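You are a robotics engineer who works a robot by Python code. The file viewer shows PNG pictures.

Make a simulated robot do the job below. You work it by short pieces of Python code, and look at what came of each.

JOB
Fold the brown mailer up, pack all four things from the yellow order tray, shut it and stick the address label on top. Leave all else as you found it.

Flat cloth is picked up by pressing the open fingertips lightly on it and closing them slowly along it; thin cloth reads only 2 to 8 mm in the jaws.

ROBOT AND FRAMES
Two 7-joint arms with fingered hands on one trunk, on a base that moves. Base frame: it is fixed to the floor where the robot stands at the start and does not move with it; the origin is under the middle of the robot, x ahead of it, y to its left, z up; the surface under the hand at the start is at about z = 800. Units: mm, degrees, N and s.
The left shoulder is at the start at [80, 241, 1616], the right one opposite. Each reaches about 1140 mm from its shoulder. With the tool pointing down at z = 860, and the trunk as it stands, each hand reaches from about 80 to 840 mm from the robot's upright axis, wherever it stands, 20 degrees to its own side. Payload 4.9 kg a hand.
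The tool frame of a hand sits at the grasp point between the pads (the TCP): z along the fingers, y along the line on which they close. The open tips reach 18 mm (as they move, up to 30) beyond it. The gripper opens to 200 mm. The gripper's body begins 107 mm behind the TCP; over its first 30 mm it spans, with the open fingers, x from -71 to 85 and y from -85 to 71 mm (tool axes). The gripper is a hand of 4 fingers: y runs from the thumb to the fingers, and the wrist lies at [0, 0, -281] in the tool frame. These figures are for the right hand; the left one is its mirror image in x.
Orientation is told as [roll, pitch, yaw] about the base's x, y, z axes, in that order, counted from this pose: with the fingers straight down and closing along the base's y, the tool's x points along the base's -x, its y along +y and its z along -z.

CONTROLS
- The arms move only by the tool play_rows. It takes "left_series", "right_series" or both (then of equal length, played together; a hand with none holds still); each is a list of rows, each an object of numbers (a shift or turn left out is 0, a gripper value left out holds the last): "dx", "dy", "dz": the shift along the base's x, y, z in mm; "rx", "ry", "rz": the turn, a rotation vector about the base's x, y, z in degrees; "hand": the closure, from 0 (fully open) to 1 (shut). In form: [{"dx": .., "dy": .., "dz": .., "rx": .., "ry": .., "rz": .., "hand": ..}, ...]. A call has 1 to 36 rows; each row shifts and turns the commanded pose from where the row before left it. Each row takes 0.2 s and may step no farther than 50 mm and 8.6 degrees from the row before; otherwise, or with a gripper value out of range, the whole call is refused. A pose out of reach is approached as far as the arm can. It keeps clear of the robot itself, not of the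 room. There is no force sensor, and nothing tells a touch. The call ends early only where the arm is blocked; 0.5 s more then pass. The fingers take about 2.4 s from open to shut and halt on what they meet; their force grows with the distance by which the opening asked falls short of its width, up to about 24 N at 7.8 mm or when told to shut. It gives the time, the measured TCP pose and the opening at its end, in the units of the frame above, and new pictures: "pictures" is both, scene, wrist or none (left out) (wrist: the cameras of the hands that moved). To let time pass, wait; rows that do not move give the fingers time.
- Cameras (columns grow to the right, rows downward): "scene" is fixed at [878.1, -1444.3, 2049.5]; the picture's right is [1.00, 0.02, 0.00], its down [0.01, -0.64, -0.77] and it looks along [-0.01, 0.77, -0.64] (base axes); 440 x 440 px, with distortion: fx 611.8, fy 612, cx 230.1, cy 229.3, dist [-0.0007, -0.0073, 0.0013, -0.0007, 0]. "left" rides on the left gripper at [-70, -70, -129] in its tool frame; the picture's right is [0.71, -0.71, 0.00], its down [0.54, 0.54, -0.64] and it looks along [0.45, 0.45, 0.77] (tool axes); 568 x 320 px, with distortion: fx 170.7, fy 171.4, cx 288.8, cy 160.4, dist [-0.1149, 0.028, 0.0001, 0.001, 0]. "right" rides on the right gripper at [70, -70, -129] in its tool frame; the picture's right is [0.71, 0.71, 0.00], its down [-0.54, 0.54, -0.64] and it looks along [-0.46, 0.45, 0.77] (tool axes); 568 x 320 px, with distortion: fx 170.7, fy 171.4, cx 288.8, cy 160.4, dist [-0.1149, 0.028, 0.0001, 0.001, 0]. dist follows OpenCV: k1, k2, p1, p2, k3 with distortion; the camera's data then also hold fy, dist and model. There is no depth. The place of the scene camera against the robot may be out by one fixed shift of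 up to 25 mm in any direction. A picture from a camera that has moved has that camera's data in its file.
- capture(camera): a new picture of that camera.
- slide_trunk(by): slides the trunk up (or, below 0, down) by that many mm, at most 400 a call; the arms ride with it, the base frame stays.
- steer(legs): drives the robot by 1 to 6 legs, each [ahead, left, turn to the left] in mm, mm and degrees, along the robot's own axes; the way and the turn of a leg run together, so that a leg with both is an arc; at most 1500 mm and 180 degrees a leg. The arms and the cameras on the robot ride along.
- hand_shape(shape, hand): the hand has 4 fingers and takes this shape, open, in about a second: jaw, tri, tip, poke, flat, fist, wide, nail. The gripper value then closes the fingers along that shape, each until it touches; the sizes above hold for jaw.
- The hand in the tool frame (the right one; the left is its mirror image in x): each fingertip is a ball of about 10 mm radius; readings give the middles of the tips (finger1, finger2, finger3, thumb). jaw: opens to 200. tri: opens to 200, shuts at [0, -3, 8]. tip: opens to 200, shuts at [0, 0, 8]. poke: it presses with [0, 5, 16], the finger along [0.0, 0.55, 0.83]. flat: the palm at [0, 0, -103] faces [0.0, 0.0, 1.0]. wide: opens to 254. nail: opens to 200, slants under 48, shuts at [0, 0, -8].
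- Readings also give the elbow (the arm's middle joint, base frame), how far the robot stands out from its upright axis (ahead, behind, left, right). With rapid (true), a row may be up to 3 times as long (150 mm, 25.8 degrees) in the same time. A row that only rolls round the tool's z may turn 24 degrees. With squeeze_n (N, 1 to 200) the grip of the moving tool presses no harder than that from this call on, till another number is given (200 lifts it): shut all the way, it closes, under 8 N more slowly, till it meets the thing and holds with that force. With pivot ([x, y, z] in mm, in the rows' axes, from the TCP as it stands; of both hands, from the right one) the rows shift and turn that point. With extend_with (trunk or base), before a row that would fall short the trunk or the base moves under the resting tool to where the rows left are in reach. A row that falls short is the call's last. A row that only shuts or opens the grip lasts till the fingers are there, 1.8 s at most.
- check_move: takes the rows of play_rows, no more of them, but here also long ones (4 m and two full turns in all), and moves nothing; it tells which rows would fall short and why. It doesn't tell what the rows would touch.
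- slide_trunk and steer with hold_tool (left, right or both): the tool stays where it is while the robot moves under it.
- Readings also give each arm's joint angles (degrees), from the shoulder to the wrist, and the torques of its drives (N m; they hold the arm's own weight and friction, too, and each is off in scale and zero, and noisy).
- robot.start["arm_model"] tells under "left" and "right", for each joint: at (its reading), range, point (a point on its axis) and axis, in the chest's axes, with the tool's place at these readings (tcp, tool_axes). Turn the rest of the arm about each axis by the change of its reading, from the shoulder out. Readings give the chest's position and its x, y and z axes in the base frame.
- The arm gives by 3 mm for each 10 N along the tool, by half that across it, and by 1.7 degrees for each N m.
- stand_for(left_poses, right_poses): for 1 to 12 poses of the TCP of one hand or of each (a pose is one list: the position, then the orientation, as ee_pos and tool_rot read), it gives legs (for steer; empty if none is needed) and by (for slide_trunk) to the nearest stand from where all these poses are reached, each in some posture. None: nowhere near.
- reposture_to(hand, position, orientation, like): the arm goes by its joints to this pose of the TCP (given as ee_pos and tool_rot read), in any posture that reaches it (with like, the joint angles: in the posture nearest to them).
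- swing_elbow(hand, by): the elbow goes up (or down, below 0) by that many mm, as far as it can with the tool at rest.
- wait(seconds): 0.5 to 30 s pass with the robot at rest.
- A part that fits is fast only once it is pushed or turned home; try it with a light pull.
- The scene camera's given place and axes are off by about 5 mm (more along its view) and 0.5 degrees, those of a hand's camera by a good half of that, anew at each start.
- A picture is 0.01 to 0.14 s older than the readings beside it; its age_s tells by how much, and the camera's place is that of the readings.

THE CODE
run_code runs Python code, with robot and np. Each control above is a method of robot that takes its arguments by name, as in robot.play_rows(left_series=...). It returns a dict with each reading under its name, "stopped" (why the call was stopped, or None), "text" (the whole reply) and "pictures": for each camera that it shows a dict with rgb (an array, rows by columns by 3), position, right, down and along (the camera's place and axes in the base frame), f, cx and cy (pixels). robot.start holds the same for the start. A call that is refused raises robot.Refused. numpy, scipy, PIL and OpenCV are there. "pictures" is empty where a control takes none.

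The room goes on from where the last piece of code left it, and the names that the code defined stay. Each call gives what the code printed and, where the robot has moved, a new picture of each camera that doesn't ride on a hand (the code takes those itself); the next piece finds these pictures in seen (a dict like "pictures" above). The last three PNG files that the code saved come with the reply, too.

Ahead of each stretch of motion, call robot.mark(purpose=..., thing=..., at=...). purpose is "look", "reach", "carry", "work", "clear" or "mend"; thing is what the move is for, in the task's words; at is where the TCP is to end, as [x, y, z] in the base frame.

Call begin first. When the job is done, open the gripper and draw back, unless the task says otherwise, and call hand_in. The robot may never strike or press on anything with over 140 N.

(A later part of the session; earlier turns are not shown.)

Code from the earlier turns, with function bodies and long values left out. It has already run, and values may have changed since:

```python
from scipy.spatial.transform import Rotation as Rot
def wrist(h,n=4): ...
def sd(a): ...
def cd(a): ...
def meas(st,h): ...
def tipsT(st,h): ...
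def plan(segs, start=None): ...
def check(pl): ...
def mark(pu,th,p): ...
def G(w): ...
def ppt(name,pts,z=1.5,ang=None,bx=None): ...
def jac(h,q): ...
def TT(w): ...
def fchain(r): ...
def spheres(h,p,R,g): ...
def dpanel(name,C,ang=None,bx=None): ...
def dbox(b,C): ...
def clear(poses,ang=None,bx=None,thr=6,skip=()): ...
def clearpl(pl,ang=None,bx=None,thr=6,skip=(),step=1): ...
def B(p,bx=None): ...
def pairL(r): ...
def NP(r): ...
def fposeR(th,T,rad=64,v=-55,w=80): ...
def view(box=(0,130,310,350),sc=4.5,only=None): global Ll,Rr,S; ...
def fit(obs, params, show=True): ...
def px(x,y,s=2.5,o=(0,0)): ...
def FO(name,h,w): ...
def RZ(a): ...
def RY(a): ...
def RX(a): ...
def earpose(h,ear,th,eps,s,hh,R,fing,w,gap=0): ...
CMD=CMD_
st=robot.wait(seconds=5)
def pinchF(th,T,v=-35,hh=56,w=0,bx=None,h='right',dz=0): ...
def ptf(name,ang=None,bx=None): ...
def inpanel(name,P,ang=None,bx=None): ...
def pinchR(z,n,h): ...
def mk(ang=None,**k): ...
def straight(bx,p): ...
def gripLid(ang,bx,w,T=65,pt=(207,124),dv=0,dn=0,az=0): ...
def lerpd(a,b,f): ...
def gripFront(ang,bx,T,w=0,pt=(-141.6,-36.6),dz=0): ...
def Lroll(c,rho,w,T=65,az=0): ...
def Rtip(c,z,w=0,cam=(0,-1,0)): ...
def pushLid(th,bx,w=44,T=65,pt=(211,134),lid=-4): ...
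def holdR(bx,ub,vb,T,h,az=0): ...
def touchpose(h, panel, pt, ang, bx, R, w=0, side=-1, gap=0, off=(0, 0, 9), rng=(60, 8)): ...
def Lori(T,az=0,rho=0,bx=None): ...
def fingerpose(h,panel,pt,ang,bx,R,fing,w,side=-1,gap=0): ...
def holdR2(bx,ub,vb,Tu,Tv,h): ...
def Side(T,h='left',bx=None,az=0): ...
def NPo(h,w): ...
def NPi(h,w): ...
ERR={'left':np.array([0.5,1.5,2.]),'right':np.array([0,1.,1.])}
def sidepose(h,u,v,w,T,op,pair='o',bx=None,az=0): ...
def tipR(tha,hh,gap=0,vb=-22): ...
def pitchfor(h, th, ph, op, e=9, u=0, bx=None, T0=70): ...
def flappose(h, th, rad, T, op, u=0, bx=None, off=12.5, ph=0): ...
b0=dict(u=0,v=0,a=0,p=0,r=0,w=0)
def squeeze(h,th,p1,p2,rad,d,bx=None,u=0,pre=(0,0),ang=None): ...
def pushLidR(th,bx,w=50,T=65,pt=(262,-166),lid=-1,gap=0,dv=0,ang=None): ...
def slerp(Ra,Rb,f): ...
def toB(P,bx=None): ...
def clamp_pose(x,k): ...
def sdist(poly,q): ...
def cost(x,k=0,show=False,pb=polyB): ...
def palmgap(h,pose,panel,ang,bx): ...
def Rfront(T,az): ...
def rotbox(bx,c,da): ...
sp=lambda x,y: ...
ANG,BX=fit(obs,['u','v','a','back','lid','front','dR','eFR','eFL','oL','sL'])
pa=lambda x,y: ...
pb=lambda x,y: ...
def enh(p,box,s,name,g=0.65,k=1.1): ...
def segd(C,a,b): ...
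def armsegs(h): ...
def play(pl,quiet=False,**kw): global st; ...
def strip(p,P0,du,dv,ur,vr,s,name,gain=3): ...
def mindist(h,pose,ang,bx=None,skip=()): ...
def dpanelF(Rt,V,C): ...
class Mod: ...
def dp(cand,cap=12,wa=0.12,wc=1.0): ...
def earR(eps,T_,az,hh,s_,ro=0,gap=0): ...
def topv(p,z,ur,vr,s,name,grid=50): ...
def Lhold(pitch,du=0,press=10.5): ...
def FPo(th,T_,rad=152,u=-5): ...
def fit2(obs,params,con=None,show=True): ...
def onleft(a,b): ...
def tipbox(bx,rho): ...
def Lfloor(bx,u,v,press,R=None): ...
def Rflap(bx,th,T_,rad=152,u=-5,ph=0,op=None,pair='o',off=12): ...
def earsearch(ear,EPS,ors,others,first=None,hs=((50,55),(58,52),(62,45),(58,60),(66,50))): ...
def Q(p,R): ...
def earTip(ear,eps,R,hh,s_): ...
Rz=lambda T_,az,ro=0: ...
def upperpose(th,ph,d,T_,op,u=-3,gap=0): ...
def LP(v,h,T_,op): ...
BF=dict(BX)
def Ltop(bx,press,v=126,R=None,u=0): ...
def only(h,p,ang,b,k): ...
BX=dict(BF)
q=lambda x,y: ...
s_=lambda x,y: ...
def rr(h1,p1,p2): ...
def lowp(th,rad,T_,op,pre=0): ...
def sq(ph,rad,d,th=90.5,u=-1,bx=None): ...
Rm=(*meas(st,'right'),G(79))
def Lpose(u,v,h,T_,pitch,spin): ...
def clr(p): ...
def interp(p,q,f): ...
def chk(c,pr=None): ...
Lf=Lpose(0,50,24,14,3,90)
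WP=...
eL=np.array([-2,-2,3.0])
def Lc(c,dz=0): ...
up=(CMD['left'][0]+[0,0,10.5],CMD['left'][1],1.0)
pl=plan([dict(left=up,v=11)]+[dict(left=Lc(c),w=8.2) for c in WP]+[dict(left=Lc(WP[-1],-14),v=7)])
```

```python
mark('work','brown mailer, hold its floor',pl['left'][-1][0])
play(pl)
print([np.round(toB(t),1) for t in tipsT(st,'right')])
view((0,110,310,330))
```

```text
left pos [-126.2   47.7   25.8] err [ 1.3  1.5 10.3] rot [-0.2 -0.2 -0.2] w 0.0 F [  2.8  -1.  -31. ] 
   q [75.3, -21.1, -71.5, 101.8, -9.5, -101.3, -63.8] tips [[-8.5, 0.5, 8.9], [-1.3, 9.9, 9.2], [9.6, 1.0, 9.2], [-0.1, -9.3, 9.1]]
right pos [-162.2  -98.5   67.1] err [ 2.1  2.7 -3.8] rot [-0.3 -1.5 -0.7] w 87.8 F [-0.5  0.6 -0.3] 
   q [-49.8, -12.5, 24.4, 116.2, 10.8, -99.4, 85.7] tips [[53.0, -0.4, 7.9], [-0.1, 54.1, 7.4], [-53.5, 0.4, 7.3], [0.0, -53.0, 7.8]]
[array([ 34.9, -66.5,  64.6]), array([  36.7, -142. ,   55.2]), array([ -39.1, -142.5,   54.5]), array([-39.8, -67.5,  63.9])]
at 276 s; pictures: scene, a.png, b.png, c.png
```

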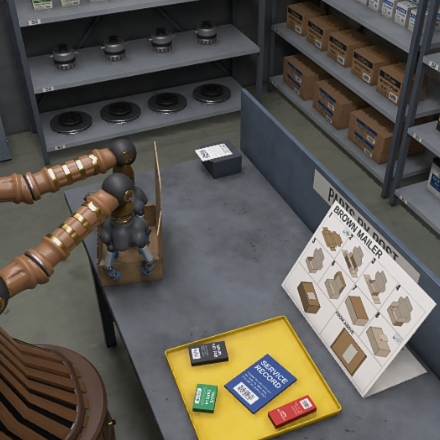

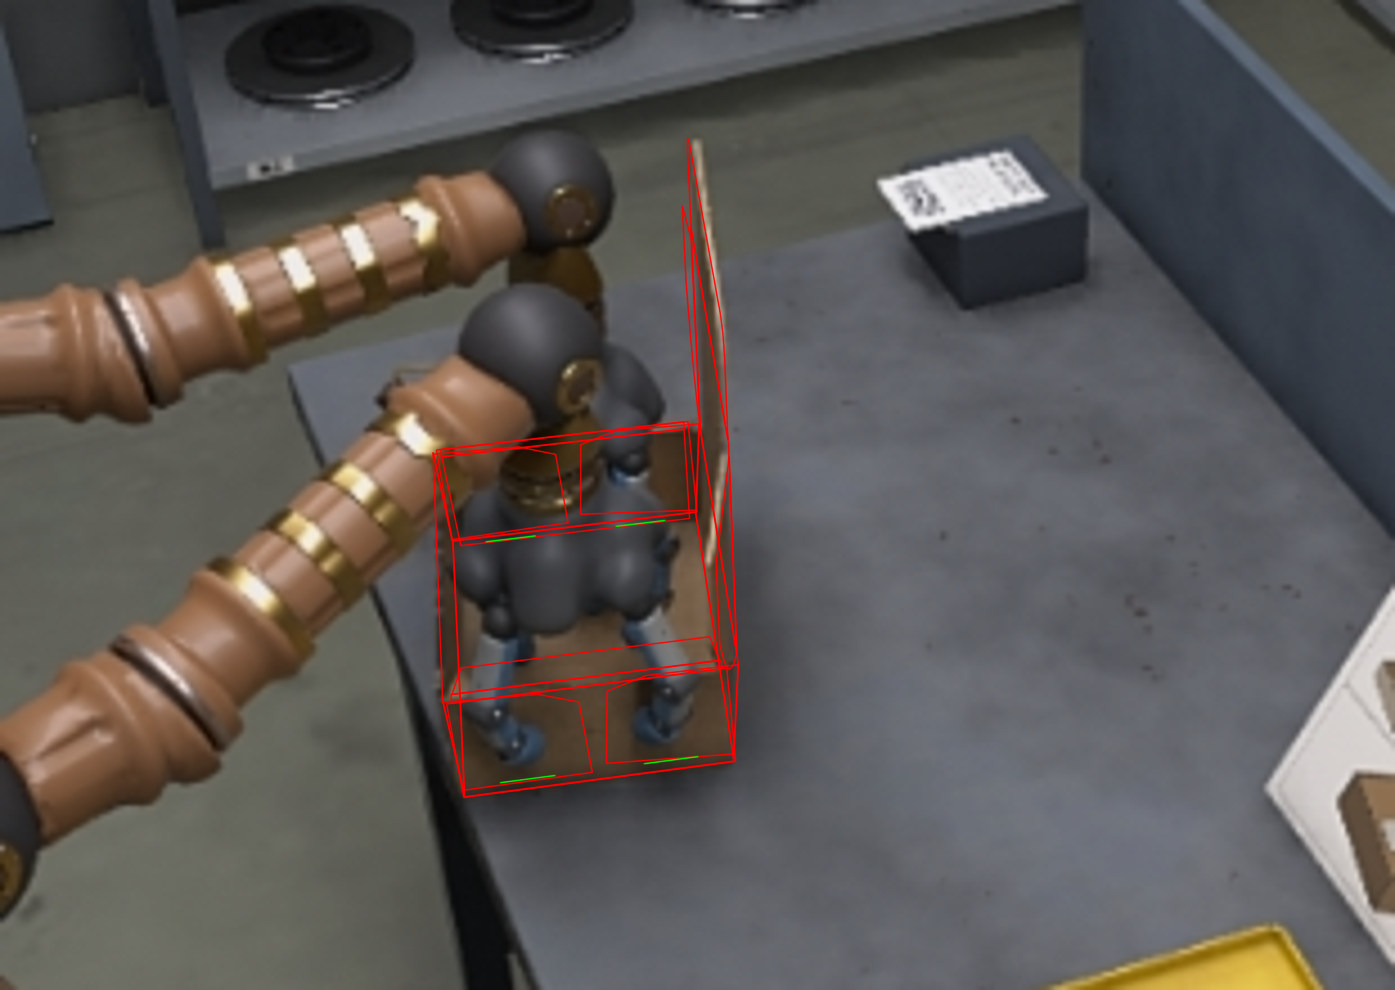

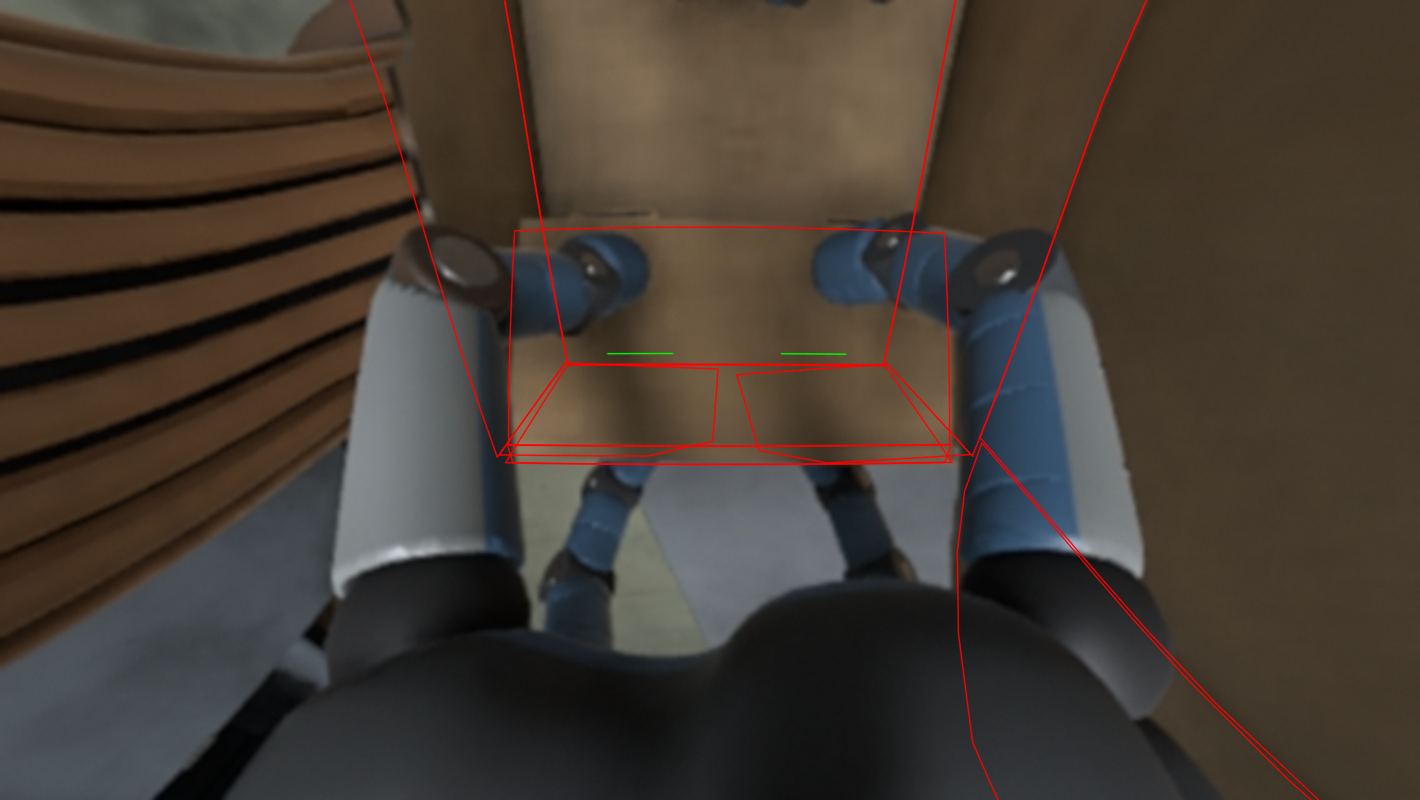

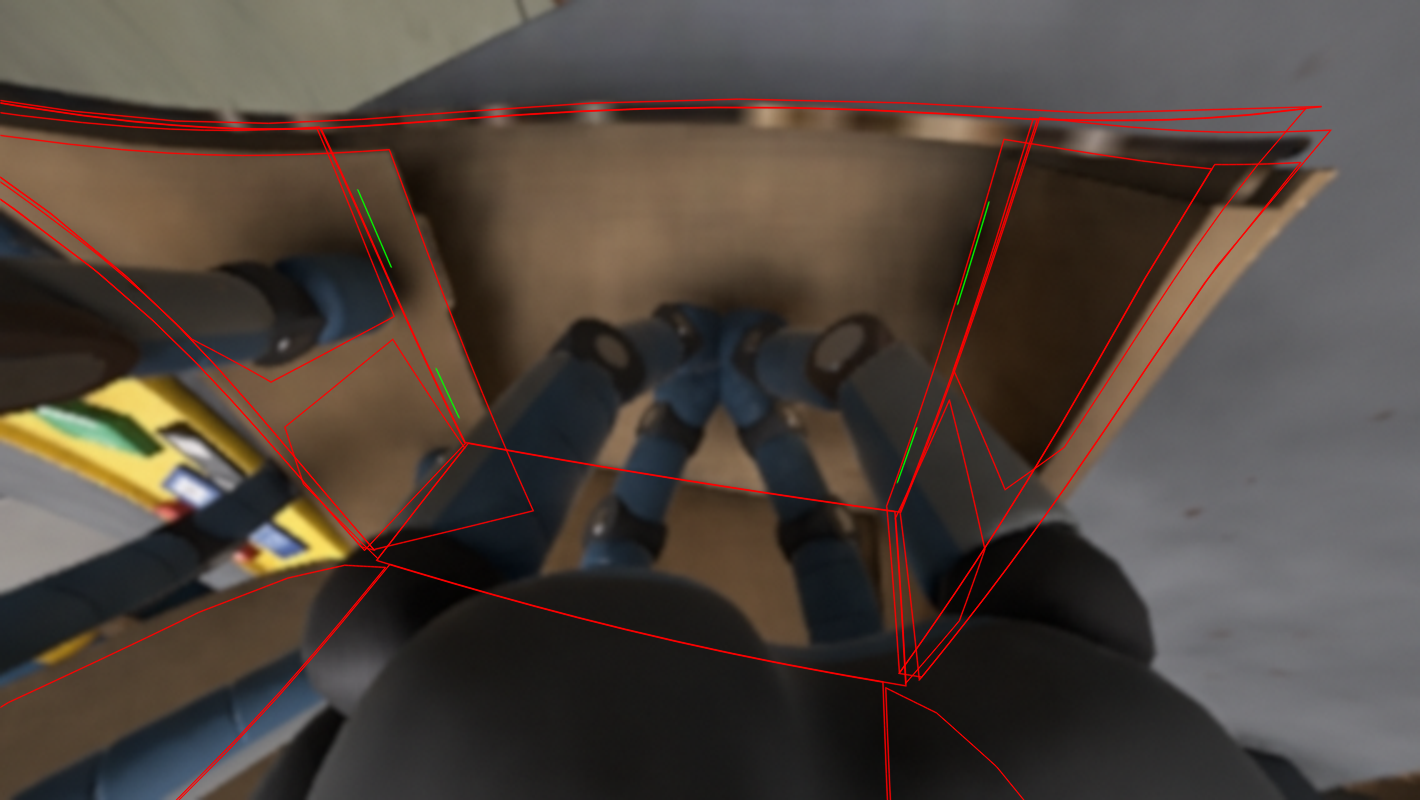

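```python
ERR['right']=np.array([-2.2,-2.0,3.7])
RC=Rot.from_rotvec(np.radians([0.3,1.5,0.7])).as_matrix()
seq=[sq(*x,u=1) for x in ((135,45,65),(148,36,66),(160,29,66),(170,25,66))]
pl=plan([dict(right=p,v=7,w=5) for p,A,T_,op in seq]); check(pl)
mark('work','right inner wall of the brown mailer',pl['right'][-1][0])
play(pl)
ANG.update(oR=90,sR=85,iR=82)
print([np.round(toB(t),1) for t in tipsT(st,'right')])
view((0,110,310,330))
```

```text
right 7 rows: every row is in reach
right fingertips at the last pose, as now bent (base frame): [[628.0, -131.0, 828.0], [643.0, -204.0, 826.0], [569.0, -220.0, 826.0], [555.0, -145.0, 828.0]]
left pos [-126.2   47.8   25.8] err [ 1.2  1.5 10.3] rot [-0.2 -0.2 -0.2] w 0.0 F [  2.3  -1.3 -29.6] 
   q [75.3, -21.2, -71.5, 101.9, -9.5, -101.3, -63.8] tips [[-8.5, 0.5, 8.9], [-1.3, 9.9, 9.2], [9.6, 1.0, 9.2], [-0.1, -9.3, 9.1]]
right pos [-162.1 -111.2   38.5] err [ 3.2  6.1 -0.4] rot [-0.3 -2.1 -0.5] w 57.1 F [-3.  -2.8 -7.2] 
   q [-50.3, -11.5, 23.8, 111.6, 5.8, -99.5, 85.8] tips [[23.8, -4.5, 2.3], [-3.0, 24.4, 2.1], [-25.0, 1.9, 2.0], [0.1, -26.5, 2.3]]
[array([ 14.6, -97.5,  37. ]), array([  16.2, -136.9,   35.9]), array([ -15.3, -136.6,   35.7]), array([-17.7, -98.8,  36.6])]
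at 278 s; pictures: scene, a.png, b.png, c.png
```

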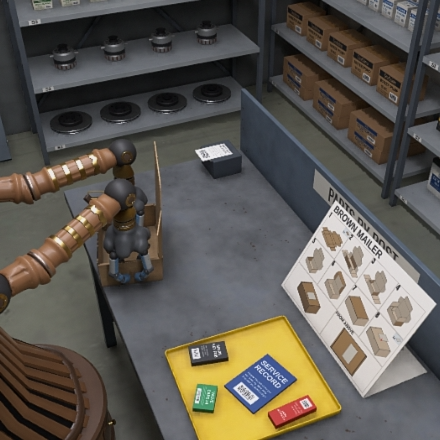

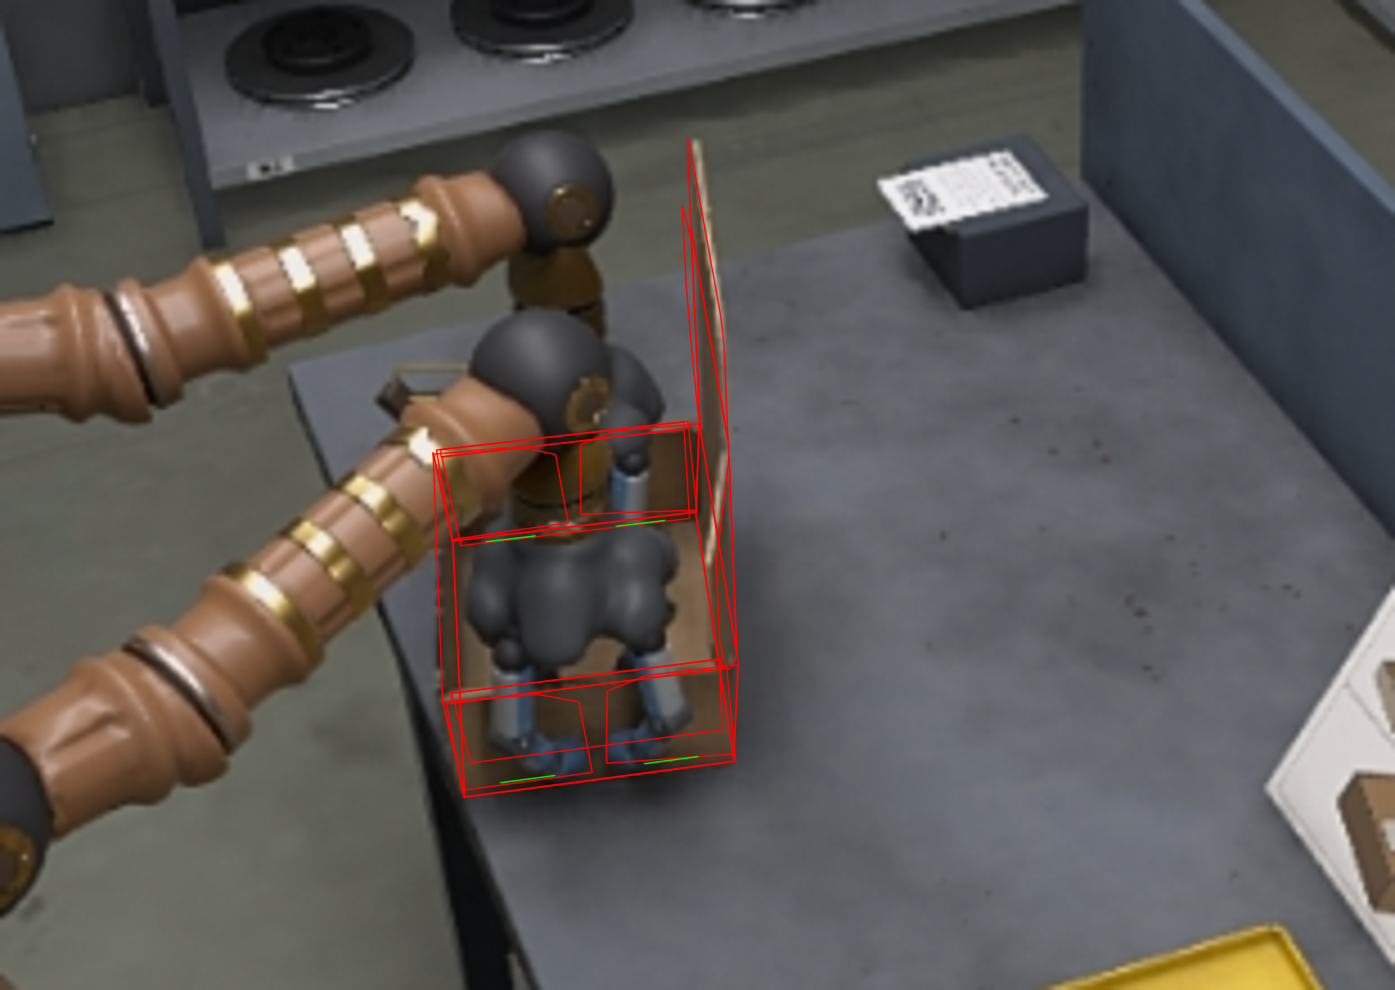

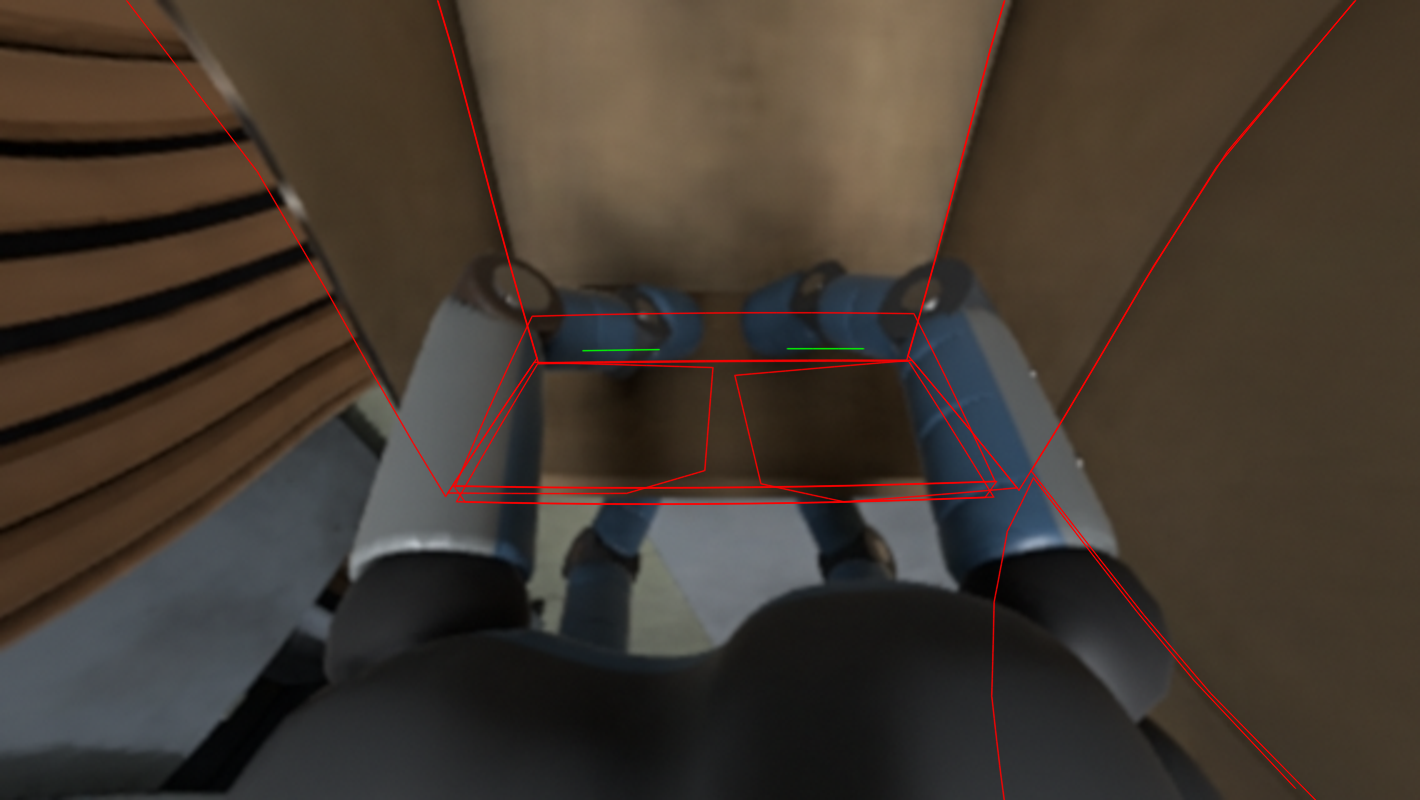

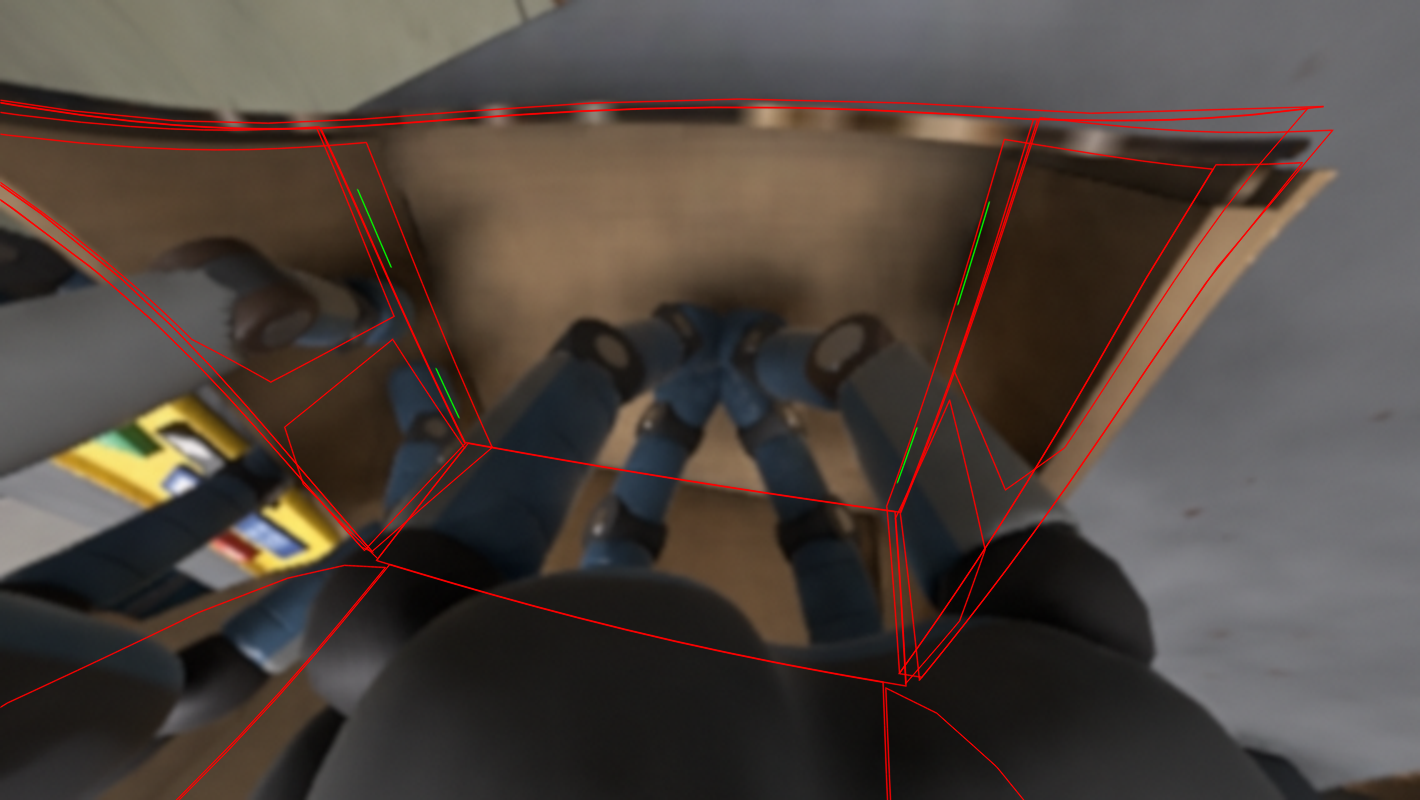

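```python
pR,RR,_=CMD['right']
tp=tipsT(st,'right'); co=(tp[1]+tp[2])/2
ub=RZ(BX['a'])@np.array([1,0,0.])
def rollR(deg,dz=0,dv=0):
    d=Rot.from_rotvec(np.radians(deg)*ub).as_matrix()
    return (co+d@(pR-co)+[0,0,dz]+RZ(BX['a'])@np.array([0,dv,0]),d@RR,1.0)
t=rollR(8,2.5); print(np.round(RZ(-BX['a'])@RR[:,2],2),np.round(RZ(-BX['a'])@t[1][:,2],2),np.round(toB(pR),1),np.round(toB(t[0]),1))
mid=rollR(2,2.5)
pl=plan([dict(right=mid,n=3),dict(right=t,n=3),dict(right=t,n=1)])
mark('work','right inner wall of the brown mailer',t[0])
play(pl,squeeze_n=200)
print([np.round(toB(t),1) for t in tipsT(st,'right')])
view((0,110,310,330))
```

```text
[-0.  0. -1.] [-0.   0.2 -1. ] [  -0.7 -124.3   38.9] [  -0.7 -124.9   43.1]
left pos [-126.2   47.7   25.8] err [ 1.3  1.5 10.3] rot [-0.1 -0.1 -0.2] w 0.0 F [  3.2  -2.5 -30.3] 
   q [75.3, -21.2, -71.5, 101.9, -9.6, -101.3, -63.8] tips [[-8.5, 0.5, 8.9], [-1.3, 9.9, 9.2], [9.6, 1.0, 9.2], [-0.1, -9.3, 9.1]]
right pos [-162.4 -115.1   37.9] err [ 3.   2.8 -5.2] rot [-0.9 -1.4 -1.3] w 55.6 F [-3.3 -0.3  2.9] 
   q [-50.0, -14.8, 26.3, 113.4, 13.6, -94.1, 84.7] tips [[22.4, -5.2, 3.1], [-3.3, 24.3, 1.6], [-22.7, 3.1, 1.1], [0.6, -28.0, 2.7]]
[array([  13.9, -101.8,   38. ]), array([  16.3, -140.6,   33.3]), array([ -12.4, -139.2,   33.9]), array([ -17.7, -101. ,   38.4])]
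at 279 s; pictures: scene, a.png, b.png, c.png
```

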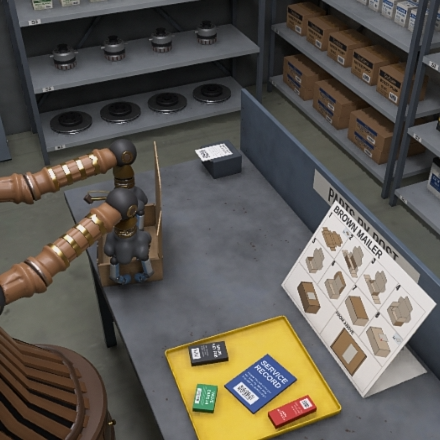

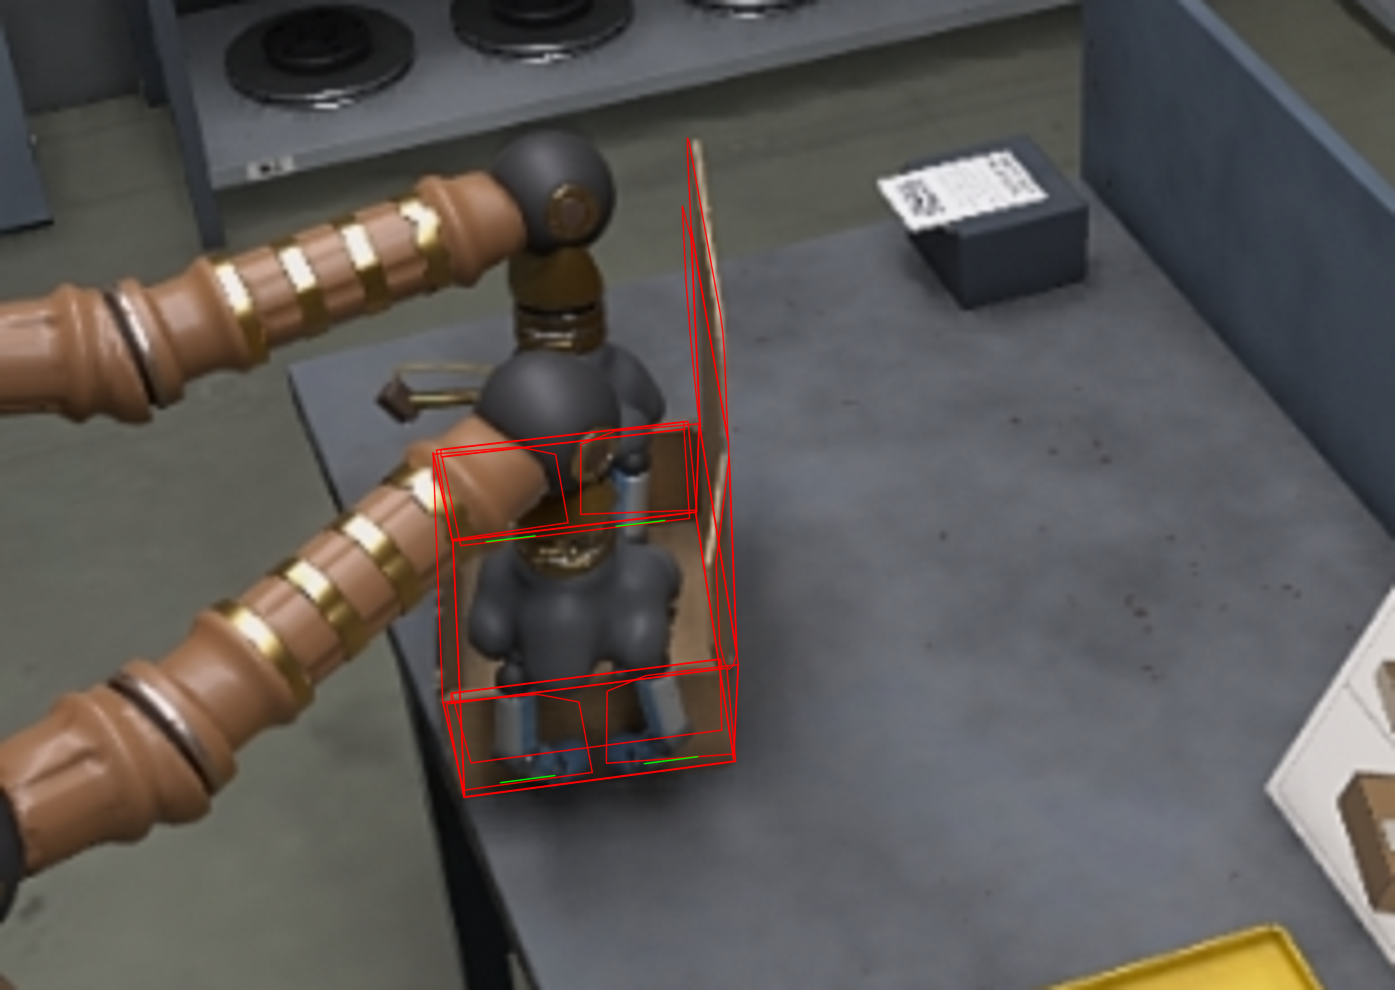

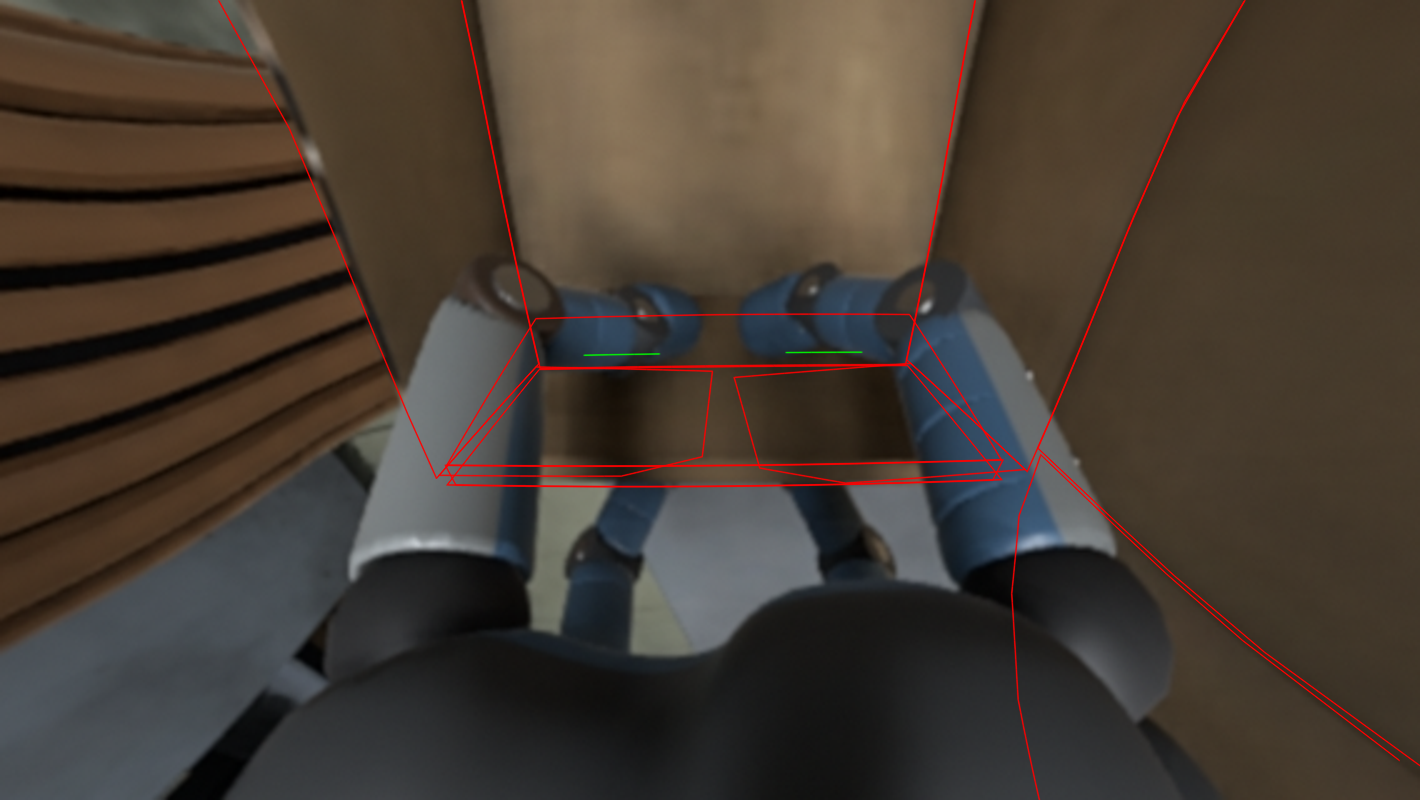

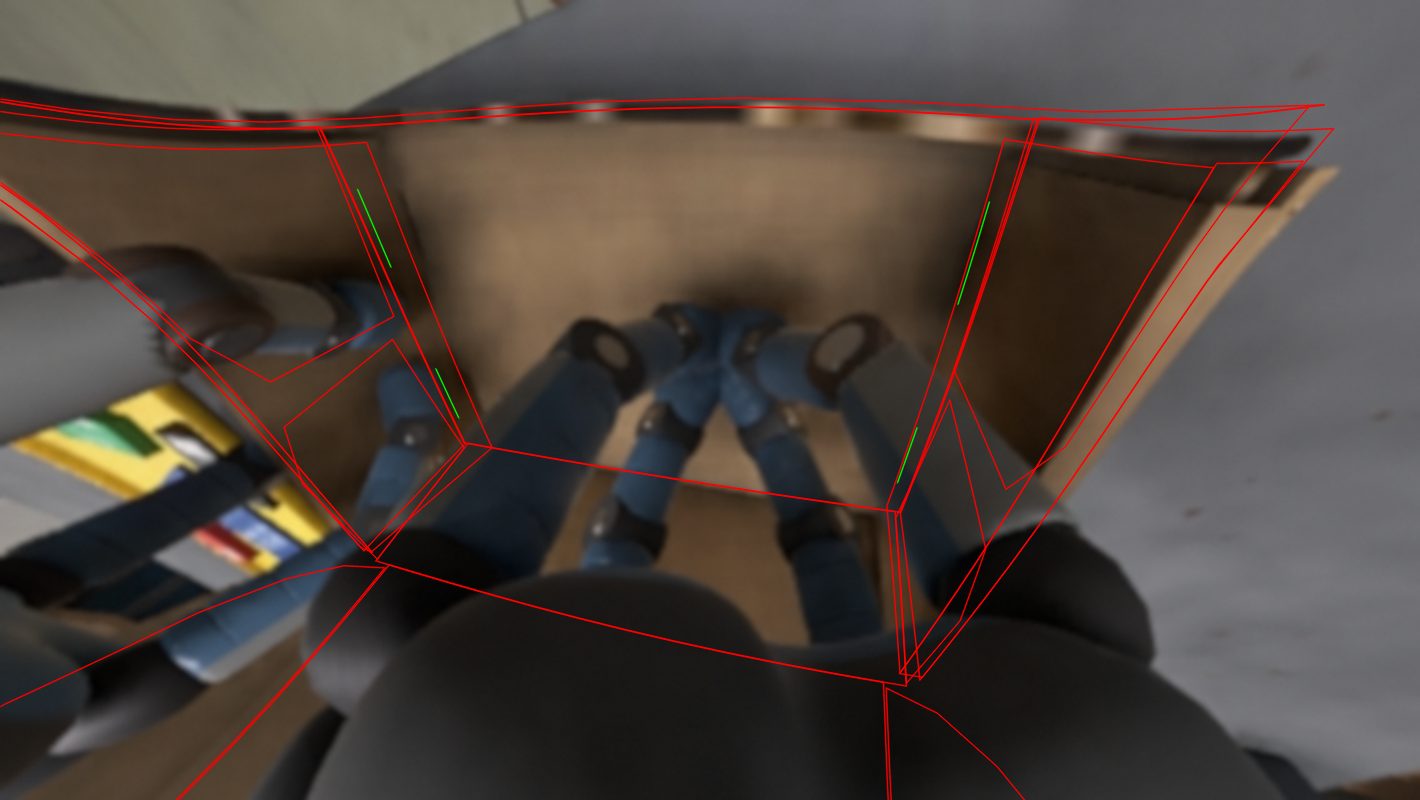

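```python
Ll=wrist('left',8); enh(Ll,(110,30,230,210),7,'a.png',0.6)
def Rback(h,T_,op,v=-121): 
    R=Side(T_,'right',BF); return (B([0,v,h],BF),R,G(op))
def Lpush(T_,spin,vlead,pitch=0,u=0,hlow=14.5):
    R=Lpose(0,0,0,T_,pitch,spin)[1]; Rb=RZ(-BF['a'])@R
    tips=np.array([Rb@np.array(t) for t in [(-9,0,8.8),(0,9.3,8.8),(9,0,8.8),(0,-9.3,8.8)]])
    i=tips[:,1].argmin(); p=np.array([u-tips[i,0]*0,vlead-tips[i,1],hlow-tips[:,2].min()])
    return (B(p,BF),R,1.0),(p+tips)
A=mk(ANG,sR=90,iR=72)
for T_ in (45,52,60):
  for spin in (55,70,90):
    out=[]
    for vl in (-92,-110):
        p,tp=Lpush(T_,spin,vl)
        out.append([rr(0,p,Rback(h,TR_,30)) for h,TR_ in ((58,5),(58,14))])
    p0,_=Lpush(T_,spin,-80)
    print(T_,spin,'lead h',round(tp[tp[:,1].argmin(),2]),out[1],only('left',p0,A,BF,['sL','iL','oL']),only('left',p,A,BF,['front','back','lid','dL']),only('left',p,A,BF,['base']))
```

```text
45 55 lead h 27 [(-3.2, 'f12', 'thtip'), (-2.9, 'f11', 'thtip')] (35.7, 'body', 'iL') (11.5, 'th0', 'front') (-4.4, 'f31', 'base')
45 70 lead h 26 [(-8.8, 'f11', 'thtip'), (-8.4, 'f11', 'thtip')] (37.7, 'body', 'iL') (16.3, 'th0', 'front') (-3.0, 'f31', 'base')
45 90 lead h 24 [(-13.4, 'f20', 'f11'), (-17.7, 'f20', 'f11')] (36.6, 'body', 'iL') (22.7, 'cam', 'front') (-0.2, 'f3tip', 'base')
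52 55 lead h 28 [(-5.1, 'f12', 'thtip'), (-5.1, 'f11', 'thtip')] (23.6, 'wrist', 'iL') (11.3, 'th0', 'front') (-9.6, 'f30', 'base')
52 70 lead h 27 [(-11.4, 'f11', 'thtip'), (-11.6, 'f11', 'thtip')] (23.7, 'wrist', 'iL') (16.0, 'th0', 'front') (-6.4, 'f31', 'base')
52 90 lead h 25 [(-17.5, 'f20', 'f11'), (-14.8, 'f10', 'th1')] (23.8, 'wrist', 'iL') (11.1, 'cam', 'front') (-2.3, 'f31', 'base')
60 55 lead h 30 [(-6.7, 'f12', 'thtip'), (-6.9, 'f11', 'thtip')] (3.7, 'wrist', 'iL') (11.1, 'th0', 'front') (-10.5, 'f31', 'base')
60 70 lead h 29 [(-13.5, 'f11', 'thtip'), (-14.8, 'f11', 'thtip')] (3.8, 'wrist', 'iL') (15.8, 'th0', 'front') (-10.5, 'f30', 'base')
60 90 lead h 26 [(-14.3, 'f11', 'th2'), (-13.5, 'f11', 'th2')] (4.0, 'wrist', 'iL') (-1.5, 'cam', 'front') (-6.4, 'f30', 'base')
at 279 s; pictures: a.png
```

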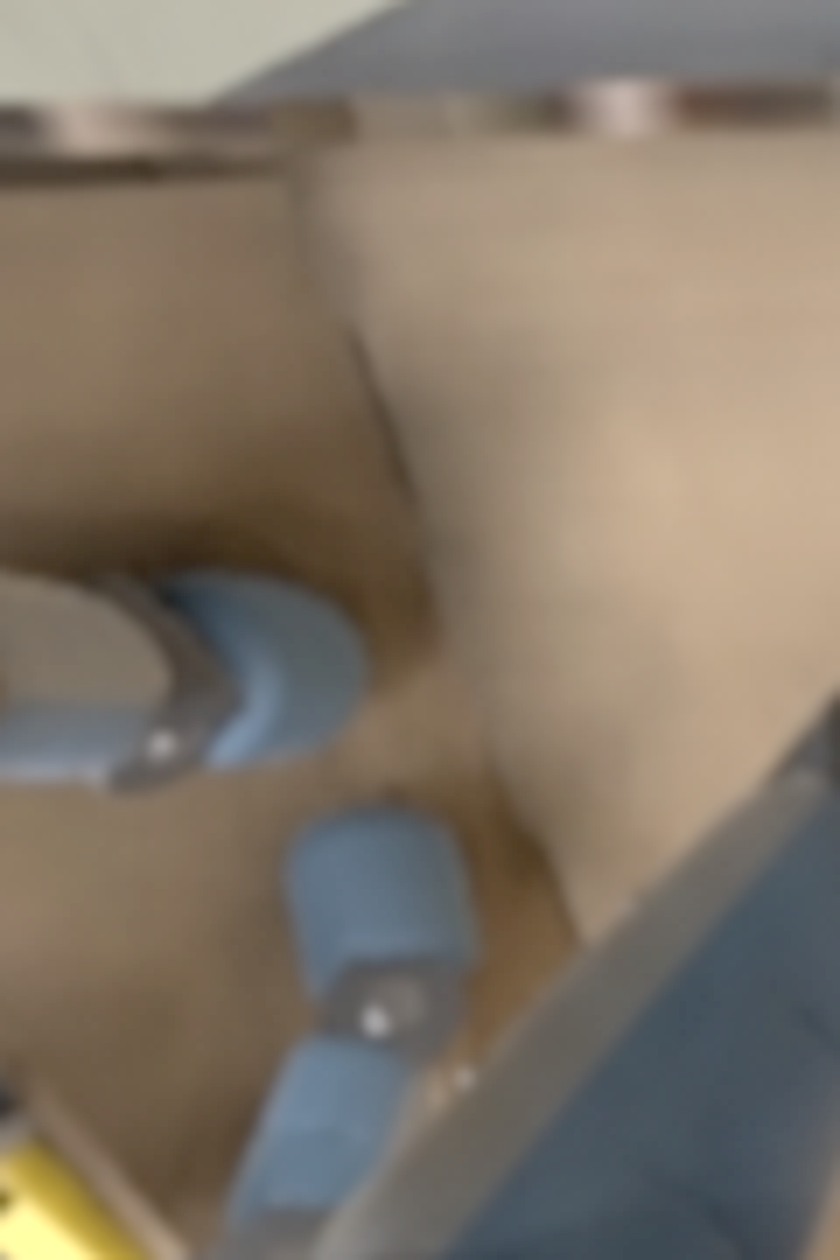

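```python
pa7=lambda x,y: px(x,y,7,(110,30))
obs=[(Ll,'iR',((-81,-304),(81,-304)),pa7(358,335)),(Ll,'iR',((-81,-304),(81,-304)),pa7(412,500)),(Ll,'iR',((-81,-304),(81,-304)),pa7(580,935))]
ANG.update(oR=89,sR=90,iR=72)
a,b=fit2(obs,['iR'])
for sR in (80,90,100):
    ANG['sR']=sR; a,b=fit2(obs,['iR']); print(sR,np.round(toB(ppt('iR',[(0,-304)],1.5,a,BF)[0]),1),np.round(toB(ppt('iR',[(0,-221)],1.5,a,BF)[0]),1))
ANG['sR']=90; a,b=fit2(obs,['iR']); ANG.update(a)
C,r,nm=spheres('right',np.zeros(3),np.eye(3),G(30))
print([(n,np.round(c).tolist(),round(float(x),1)) for c,x,n in zip(C,r,nm) if n.startswith('f1')])
C,r,nm=spheres('right',np.zeros(3),np.eye(3),1.0)
print([(n,np.round(c).tolist(),round(float(x),1)) for c,x,n in zip(C,r,nm) if n.startswith('f1')])
```

```text
{'iR': 73.8} res [-0.7  0.1  0.7]
{'iR': 81.7} res [-0.7  0.1  0.7]
80 [ -0.  -96.6   6.3] [  -0.  -124.1   84.6]
{'iR': 73.8} res [-0.7  0.1  0.7]
90 [  0.  -99.3   3.9] [  -0.  -123.9   83.1]
{'iR': 65.5} res [-0.7  0.1  0.7]
100 [  -0.  -101.8    1.7] [  -0.  -124.    81.7]
{'iR': 73.8} res [-0.7  0.1  0.7]
[('f10', [57.0, 0.0, -111.0], 10.5), ('f10', [59.0, 0.0, -102.0], 10.5), ('f10', [62.0, 0.0, -93.0], 10.5), ('f10', [64.0, 0.0, -83.0], 10.5), ('f10', [66.0, 0.0, -74.0], 10.5), ('f10', [68.0, 0.0, -65.0], 10.5), ('f10', [70.0, 0.0, -56.0], 10.5), ('f10', [73.0, 0.0, -47.0], 10.5), ('f11', [67.0, 0.0, -40.0], 10.5), ('f11', [61.0, 0.0, -32.0], 10.5), ('f11', [55.0, 0.0, -25.0], 10.5), ('f11', [49.0, 0.0, -17.0], 10.5), ('f11', [44.0, 0.0, -10.0], 10.5), ('f12', [37.0, 0.0, -4.0], 10.5), ('f12', [31.0, 0.0, 2.0], 10.5), ('f1tip', [25.0, 0.0, 8.0], 10.5)]
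[('f10', [56.0, 0.0, -111.0], 10.5), ('f10', [58.0, 0.0, -101.0], 10.5), ('f10', [59.0, 0.0, -92.0], 10.5), ('f10', [60.0, 0.0, -83.0], 10.5), ('f10', [62.0, 0.0, -73.0], 10.5), ('f10', [63.0, 0.0, -64.0], 10.5), ('f10', [64.0, 0.0, -55.0], 10.5), ('f10', [66.0, 0.0, -45.0], 10.5), ('f11', [59.0, 0.0, -38.0], 10.5), ('f11', [53.0, 0.0, -31.0], 10.5), ('f11', [47.0, 0.0, -23.0], 10.5), ('f11', [41.0, 0.0, -16.0], 10.5), ('f11', [34.0, 0.0, -8.0], 10.5), ('f12', [27.0, 0.0, -3.0], 10.5), ('f12', [20.0, 0.0, 3.0], 10.5), ('f1tip', [13.0, 0.0, 8.0], 10.5)]
at 279 s; pictures: none, as the robot has not moved
```

```python
def Rco(ho,T_,op=36,v=-140.5,u=1):
    p=sidepose('right',u,v,ho,T_,op,'o',BF); return (p[0],RC@p[1],p[2])
RP=[(36,8),(48,11),(59,19),(63,35),(63,53),(62,69)]
Lm=(*meas(st,'left'),1.0)
for (ho,T_),al in zip(RP,(16,17,30,55,85,88)):
    p=Rco(ho,T_); pr=(p[0]-ERR['right'],p[1],p[2]); A=mk(ANG,oR=90,sR=90,iR=90-al)
    print(ho,T_,rr(0,Lm,pr),only('right',pr,A,BF,['dR','lid','back']),only('right',pr,A,BF,['sR']),only('right',pr,A,BF,['iR']),only('right',pr,A,BF,['oR']))
Rfin=Rco(52,70); Rf_=(Rco(55,70)[0]-ERR['right'],Rfin[1],Rfin[2])
TIPS=np.array([(-9,0,8.8),(0,9.3,8.8),(9,0,8.8),(0,-9.3,8.8)])
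def Larc(al,T_,d=66,gap=0,spin=90,pitch=0,hlow=14.8,sR=None):
    R=Lpose(0,0,0,T_,pitch,spin)[1]; Rb=RZ(-BF['a'])@R; tips=TIPS@Rb.T
    if sR is None: sR=90
    A=mk(ANG,oR=90,sR=sR,iR=180-sR-al)
    piv=ppt('iR',[(0,-221)],0,A,b0)[0]; e=np.array([0,sd(al),-cd(al)]); n=np.array([0,cd(al),sd(al)])
    i=(tips@n).argmin(); c=piv+d*e+(10+gap)*n; p=c-tips[i]; p[0]=0
    lo=(p+tips)[:,2].min()
    if lo<hlow: p=p-e*(hlow-lo)/max(cd(al),0.2)
    return (B(p,BF),R,1.0),A,p+tips
for al,T_ in ((88,18),(72,24),(56,30),(42,36),(29,41),(17,43),(8,43),(0,43)):
    p,A,tp=Larc(al,T_,sR=90 if al>16 else 75)
    print(al,np.round(toB(p[0]),1),'lead',np.round(tp[tp[:,1].argmin()][1:],1),rr(0,p,Rf_),only('left',p,A,BF,['iR','sR']),only('left',p,A,BF,['base']),only('left',p,A,BF,['front','back','lid','sL','iL','dL']))
```

```text
36 8 (32.5, 'body', 'cam') (15.6, 'body', 'dR') (25.1, 'th1', 'sR') (-3.0, 'thtip', 'iR') (-2.6, 'f2tip', 'oR')
48 11 (47.1, 'body', 'cam') (14.4, 'body', 'dR') (18.5, 'th2', 'sR') (-0.1, 'thtip', 'iR') (-2.6, 'f2tip', 'oR')
59 19 (78.5, 'body', 'cam') (10.4, 'body', 'dR') (10.7, 'th2', 'sR') (-0.7, 'f1tip', 'iR') (-2.6, 'f2tip', 'oR')
63 35 (98.6, 'f20', 'f12') (8.3, 'body', 'dR') (3.8, 'thtip', 'sR') (-1.7, 'f1tip', 'iR') (-2.6, 'f2tip', 'oR')
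63 53 (108.0, 'f20', 'f1tip') (23.8, 'f10', 'dR') (0.9, 'f1tip', 'sR') (-0.3, 'f1tip', 'iR') (-2.6, 'f2tip', 'oR')
62 69 (117.9, 'f20', 'f1tip') (18.2, 'f10', 'dR') (3.5, 'f1tip', 'sR') (4.0, 'f1tip', 'iR') (-2.6, 'f2tip', 'oR')
88 [ -0.  -59.7 102.6] lead [-68.6  96.3] (32.4, 'f22', 'f1tip') (-0.4, 'f3tip', 'iR') (78.7, 'f3tip', 'base') (27.9, 'body', 'lid')
72 [ -0.  -58.6  84.3] lead [-68.2  78.9] (29.5, 'f21', 'f1tip') (0.1, 'thtip', 'iR') (59.8, 'f3tip', 'base') (27.0, 'body', 'lid')
56 [  0.  -51.3  60. ] lead [-61.4  55.6] (38.1, 'f21', 'f1tip') (0.2, 'f1tip', 'iR') (35.0, 'f3tip', 'base') (25.8, 'body', 'lid')
42 [  0.  -59.3  44.9] lead [-69.8  41.6] (35.2, 'f21', 'f1tip') (-0.2, 'f1tip', 'iR') (19.6, 'f3tip', 'base') (24.9, 'body', 'lid')
29 [ -0.  -69.7  33.2] lead [-80.4  30.9] (31.4, 'f21', 'f1tip') (-0.5, 'f1tip', 'iR') (7.7, 'f3tip', 'base') (24.2, 'body', 'lid')
17 [ -0.  -81.6  25.7] lead [-92.4  23.8] (24.6, 'f21', 'f1tip') (-1.0, 'f2tip', 'iR') (0.2, 'f3tip', 'base') (23.8, 'body', 'lid')
8 [ -0.  -91.7  25.7] lead [-102.5   23.8] (16.2, 'f21', 'f2tip') (-1.4, 'f2tip', 'iR') (0.2, 'f3tip', 'base') (23.8, 'body', 'lid')
0 [  -0.  -100.5   25.7] lead [-111.3   23.8] (7.7, 'f21', 'f2tip') (-1.8, 'f1tip', 'iR') (0.2, 'f3tip', 'base') (23.8, 'body', 'lid')
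at 279 s; pictures: none, as the robot has not moved
```

```python
pl=plan([dict(right=Rco(*RP[0]),n=2,gs=False)]+[dict(right=Rco(*x),v=14,w=8) for x in RP[1:]]+[dict(right=Rco(52.5,70),v=6)])
check(pl)
mark('mend','right inner wall of the brown mailer',pl['right'][-1][0])
play(pl)
print([np.round(toB(t),1) for t in tipsT(st,'right')])
ANG.update(oR=90,sR=88,iR=5)
view((0,110,310,330))
```

```text
right 13 rows: every row is in reach
right fingertips at the last pose, as now bent (base frame): [[614.0, -182.0, 891.0], [617.0, -196.0, 855.0], [589.0, -202.0, 856.0], [582.0, -188.0, 892.0]]
left pos [-126.2   47.7   25.7] err [ 1.3  1.5 10.2] rot [ 0.  -0.3 -0.3] w 0.0 F [ -0.7  -2.6 -28.1] 
   q [75.2, -21.1, -71.4, 101.7, -9.5, -101.0, -63.8] tips [[-8.5, 0.5, 8.9], [-1.3, 9.9, 9.2], [9.6, 1.0, 9.2], [0.3, -8.7, 8.2]]
right pos [-166.2 -133.4   80.7] err [3.5 2.8 3.2] rot [ 0.7 -0.2 -1.7] w 39.6 F [ -0.5   1.5 -17.8] 
   q [-32.3, -22.6, 35.3, 96.1, 85.8, -76.9, 38.0] tips [[16.1, -5.6, 2.6], [0.8, 9.7, -3.0], [-9.8, -2.0, -3.1], [0.7, -18.3, 2.1]]
[array([  10. , -132.7,   94.1]), array([   9.3, -145.2,   75.6]), array([  -6.4, -144.7,   76.7]), array([  -9.9, -133.5,   93. ])]
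at 282 s; pictures: scene, a.png, b.png, c.png
```

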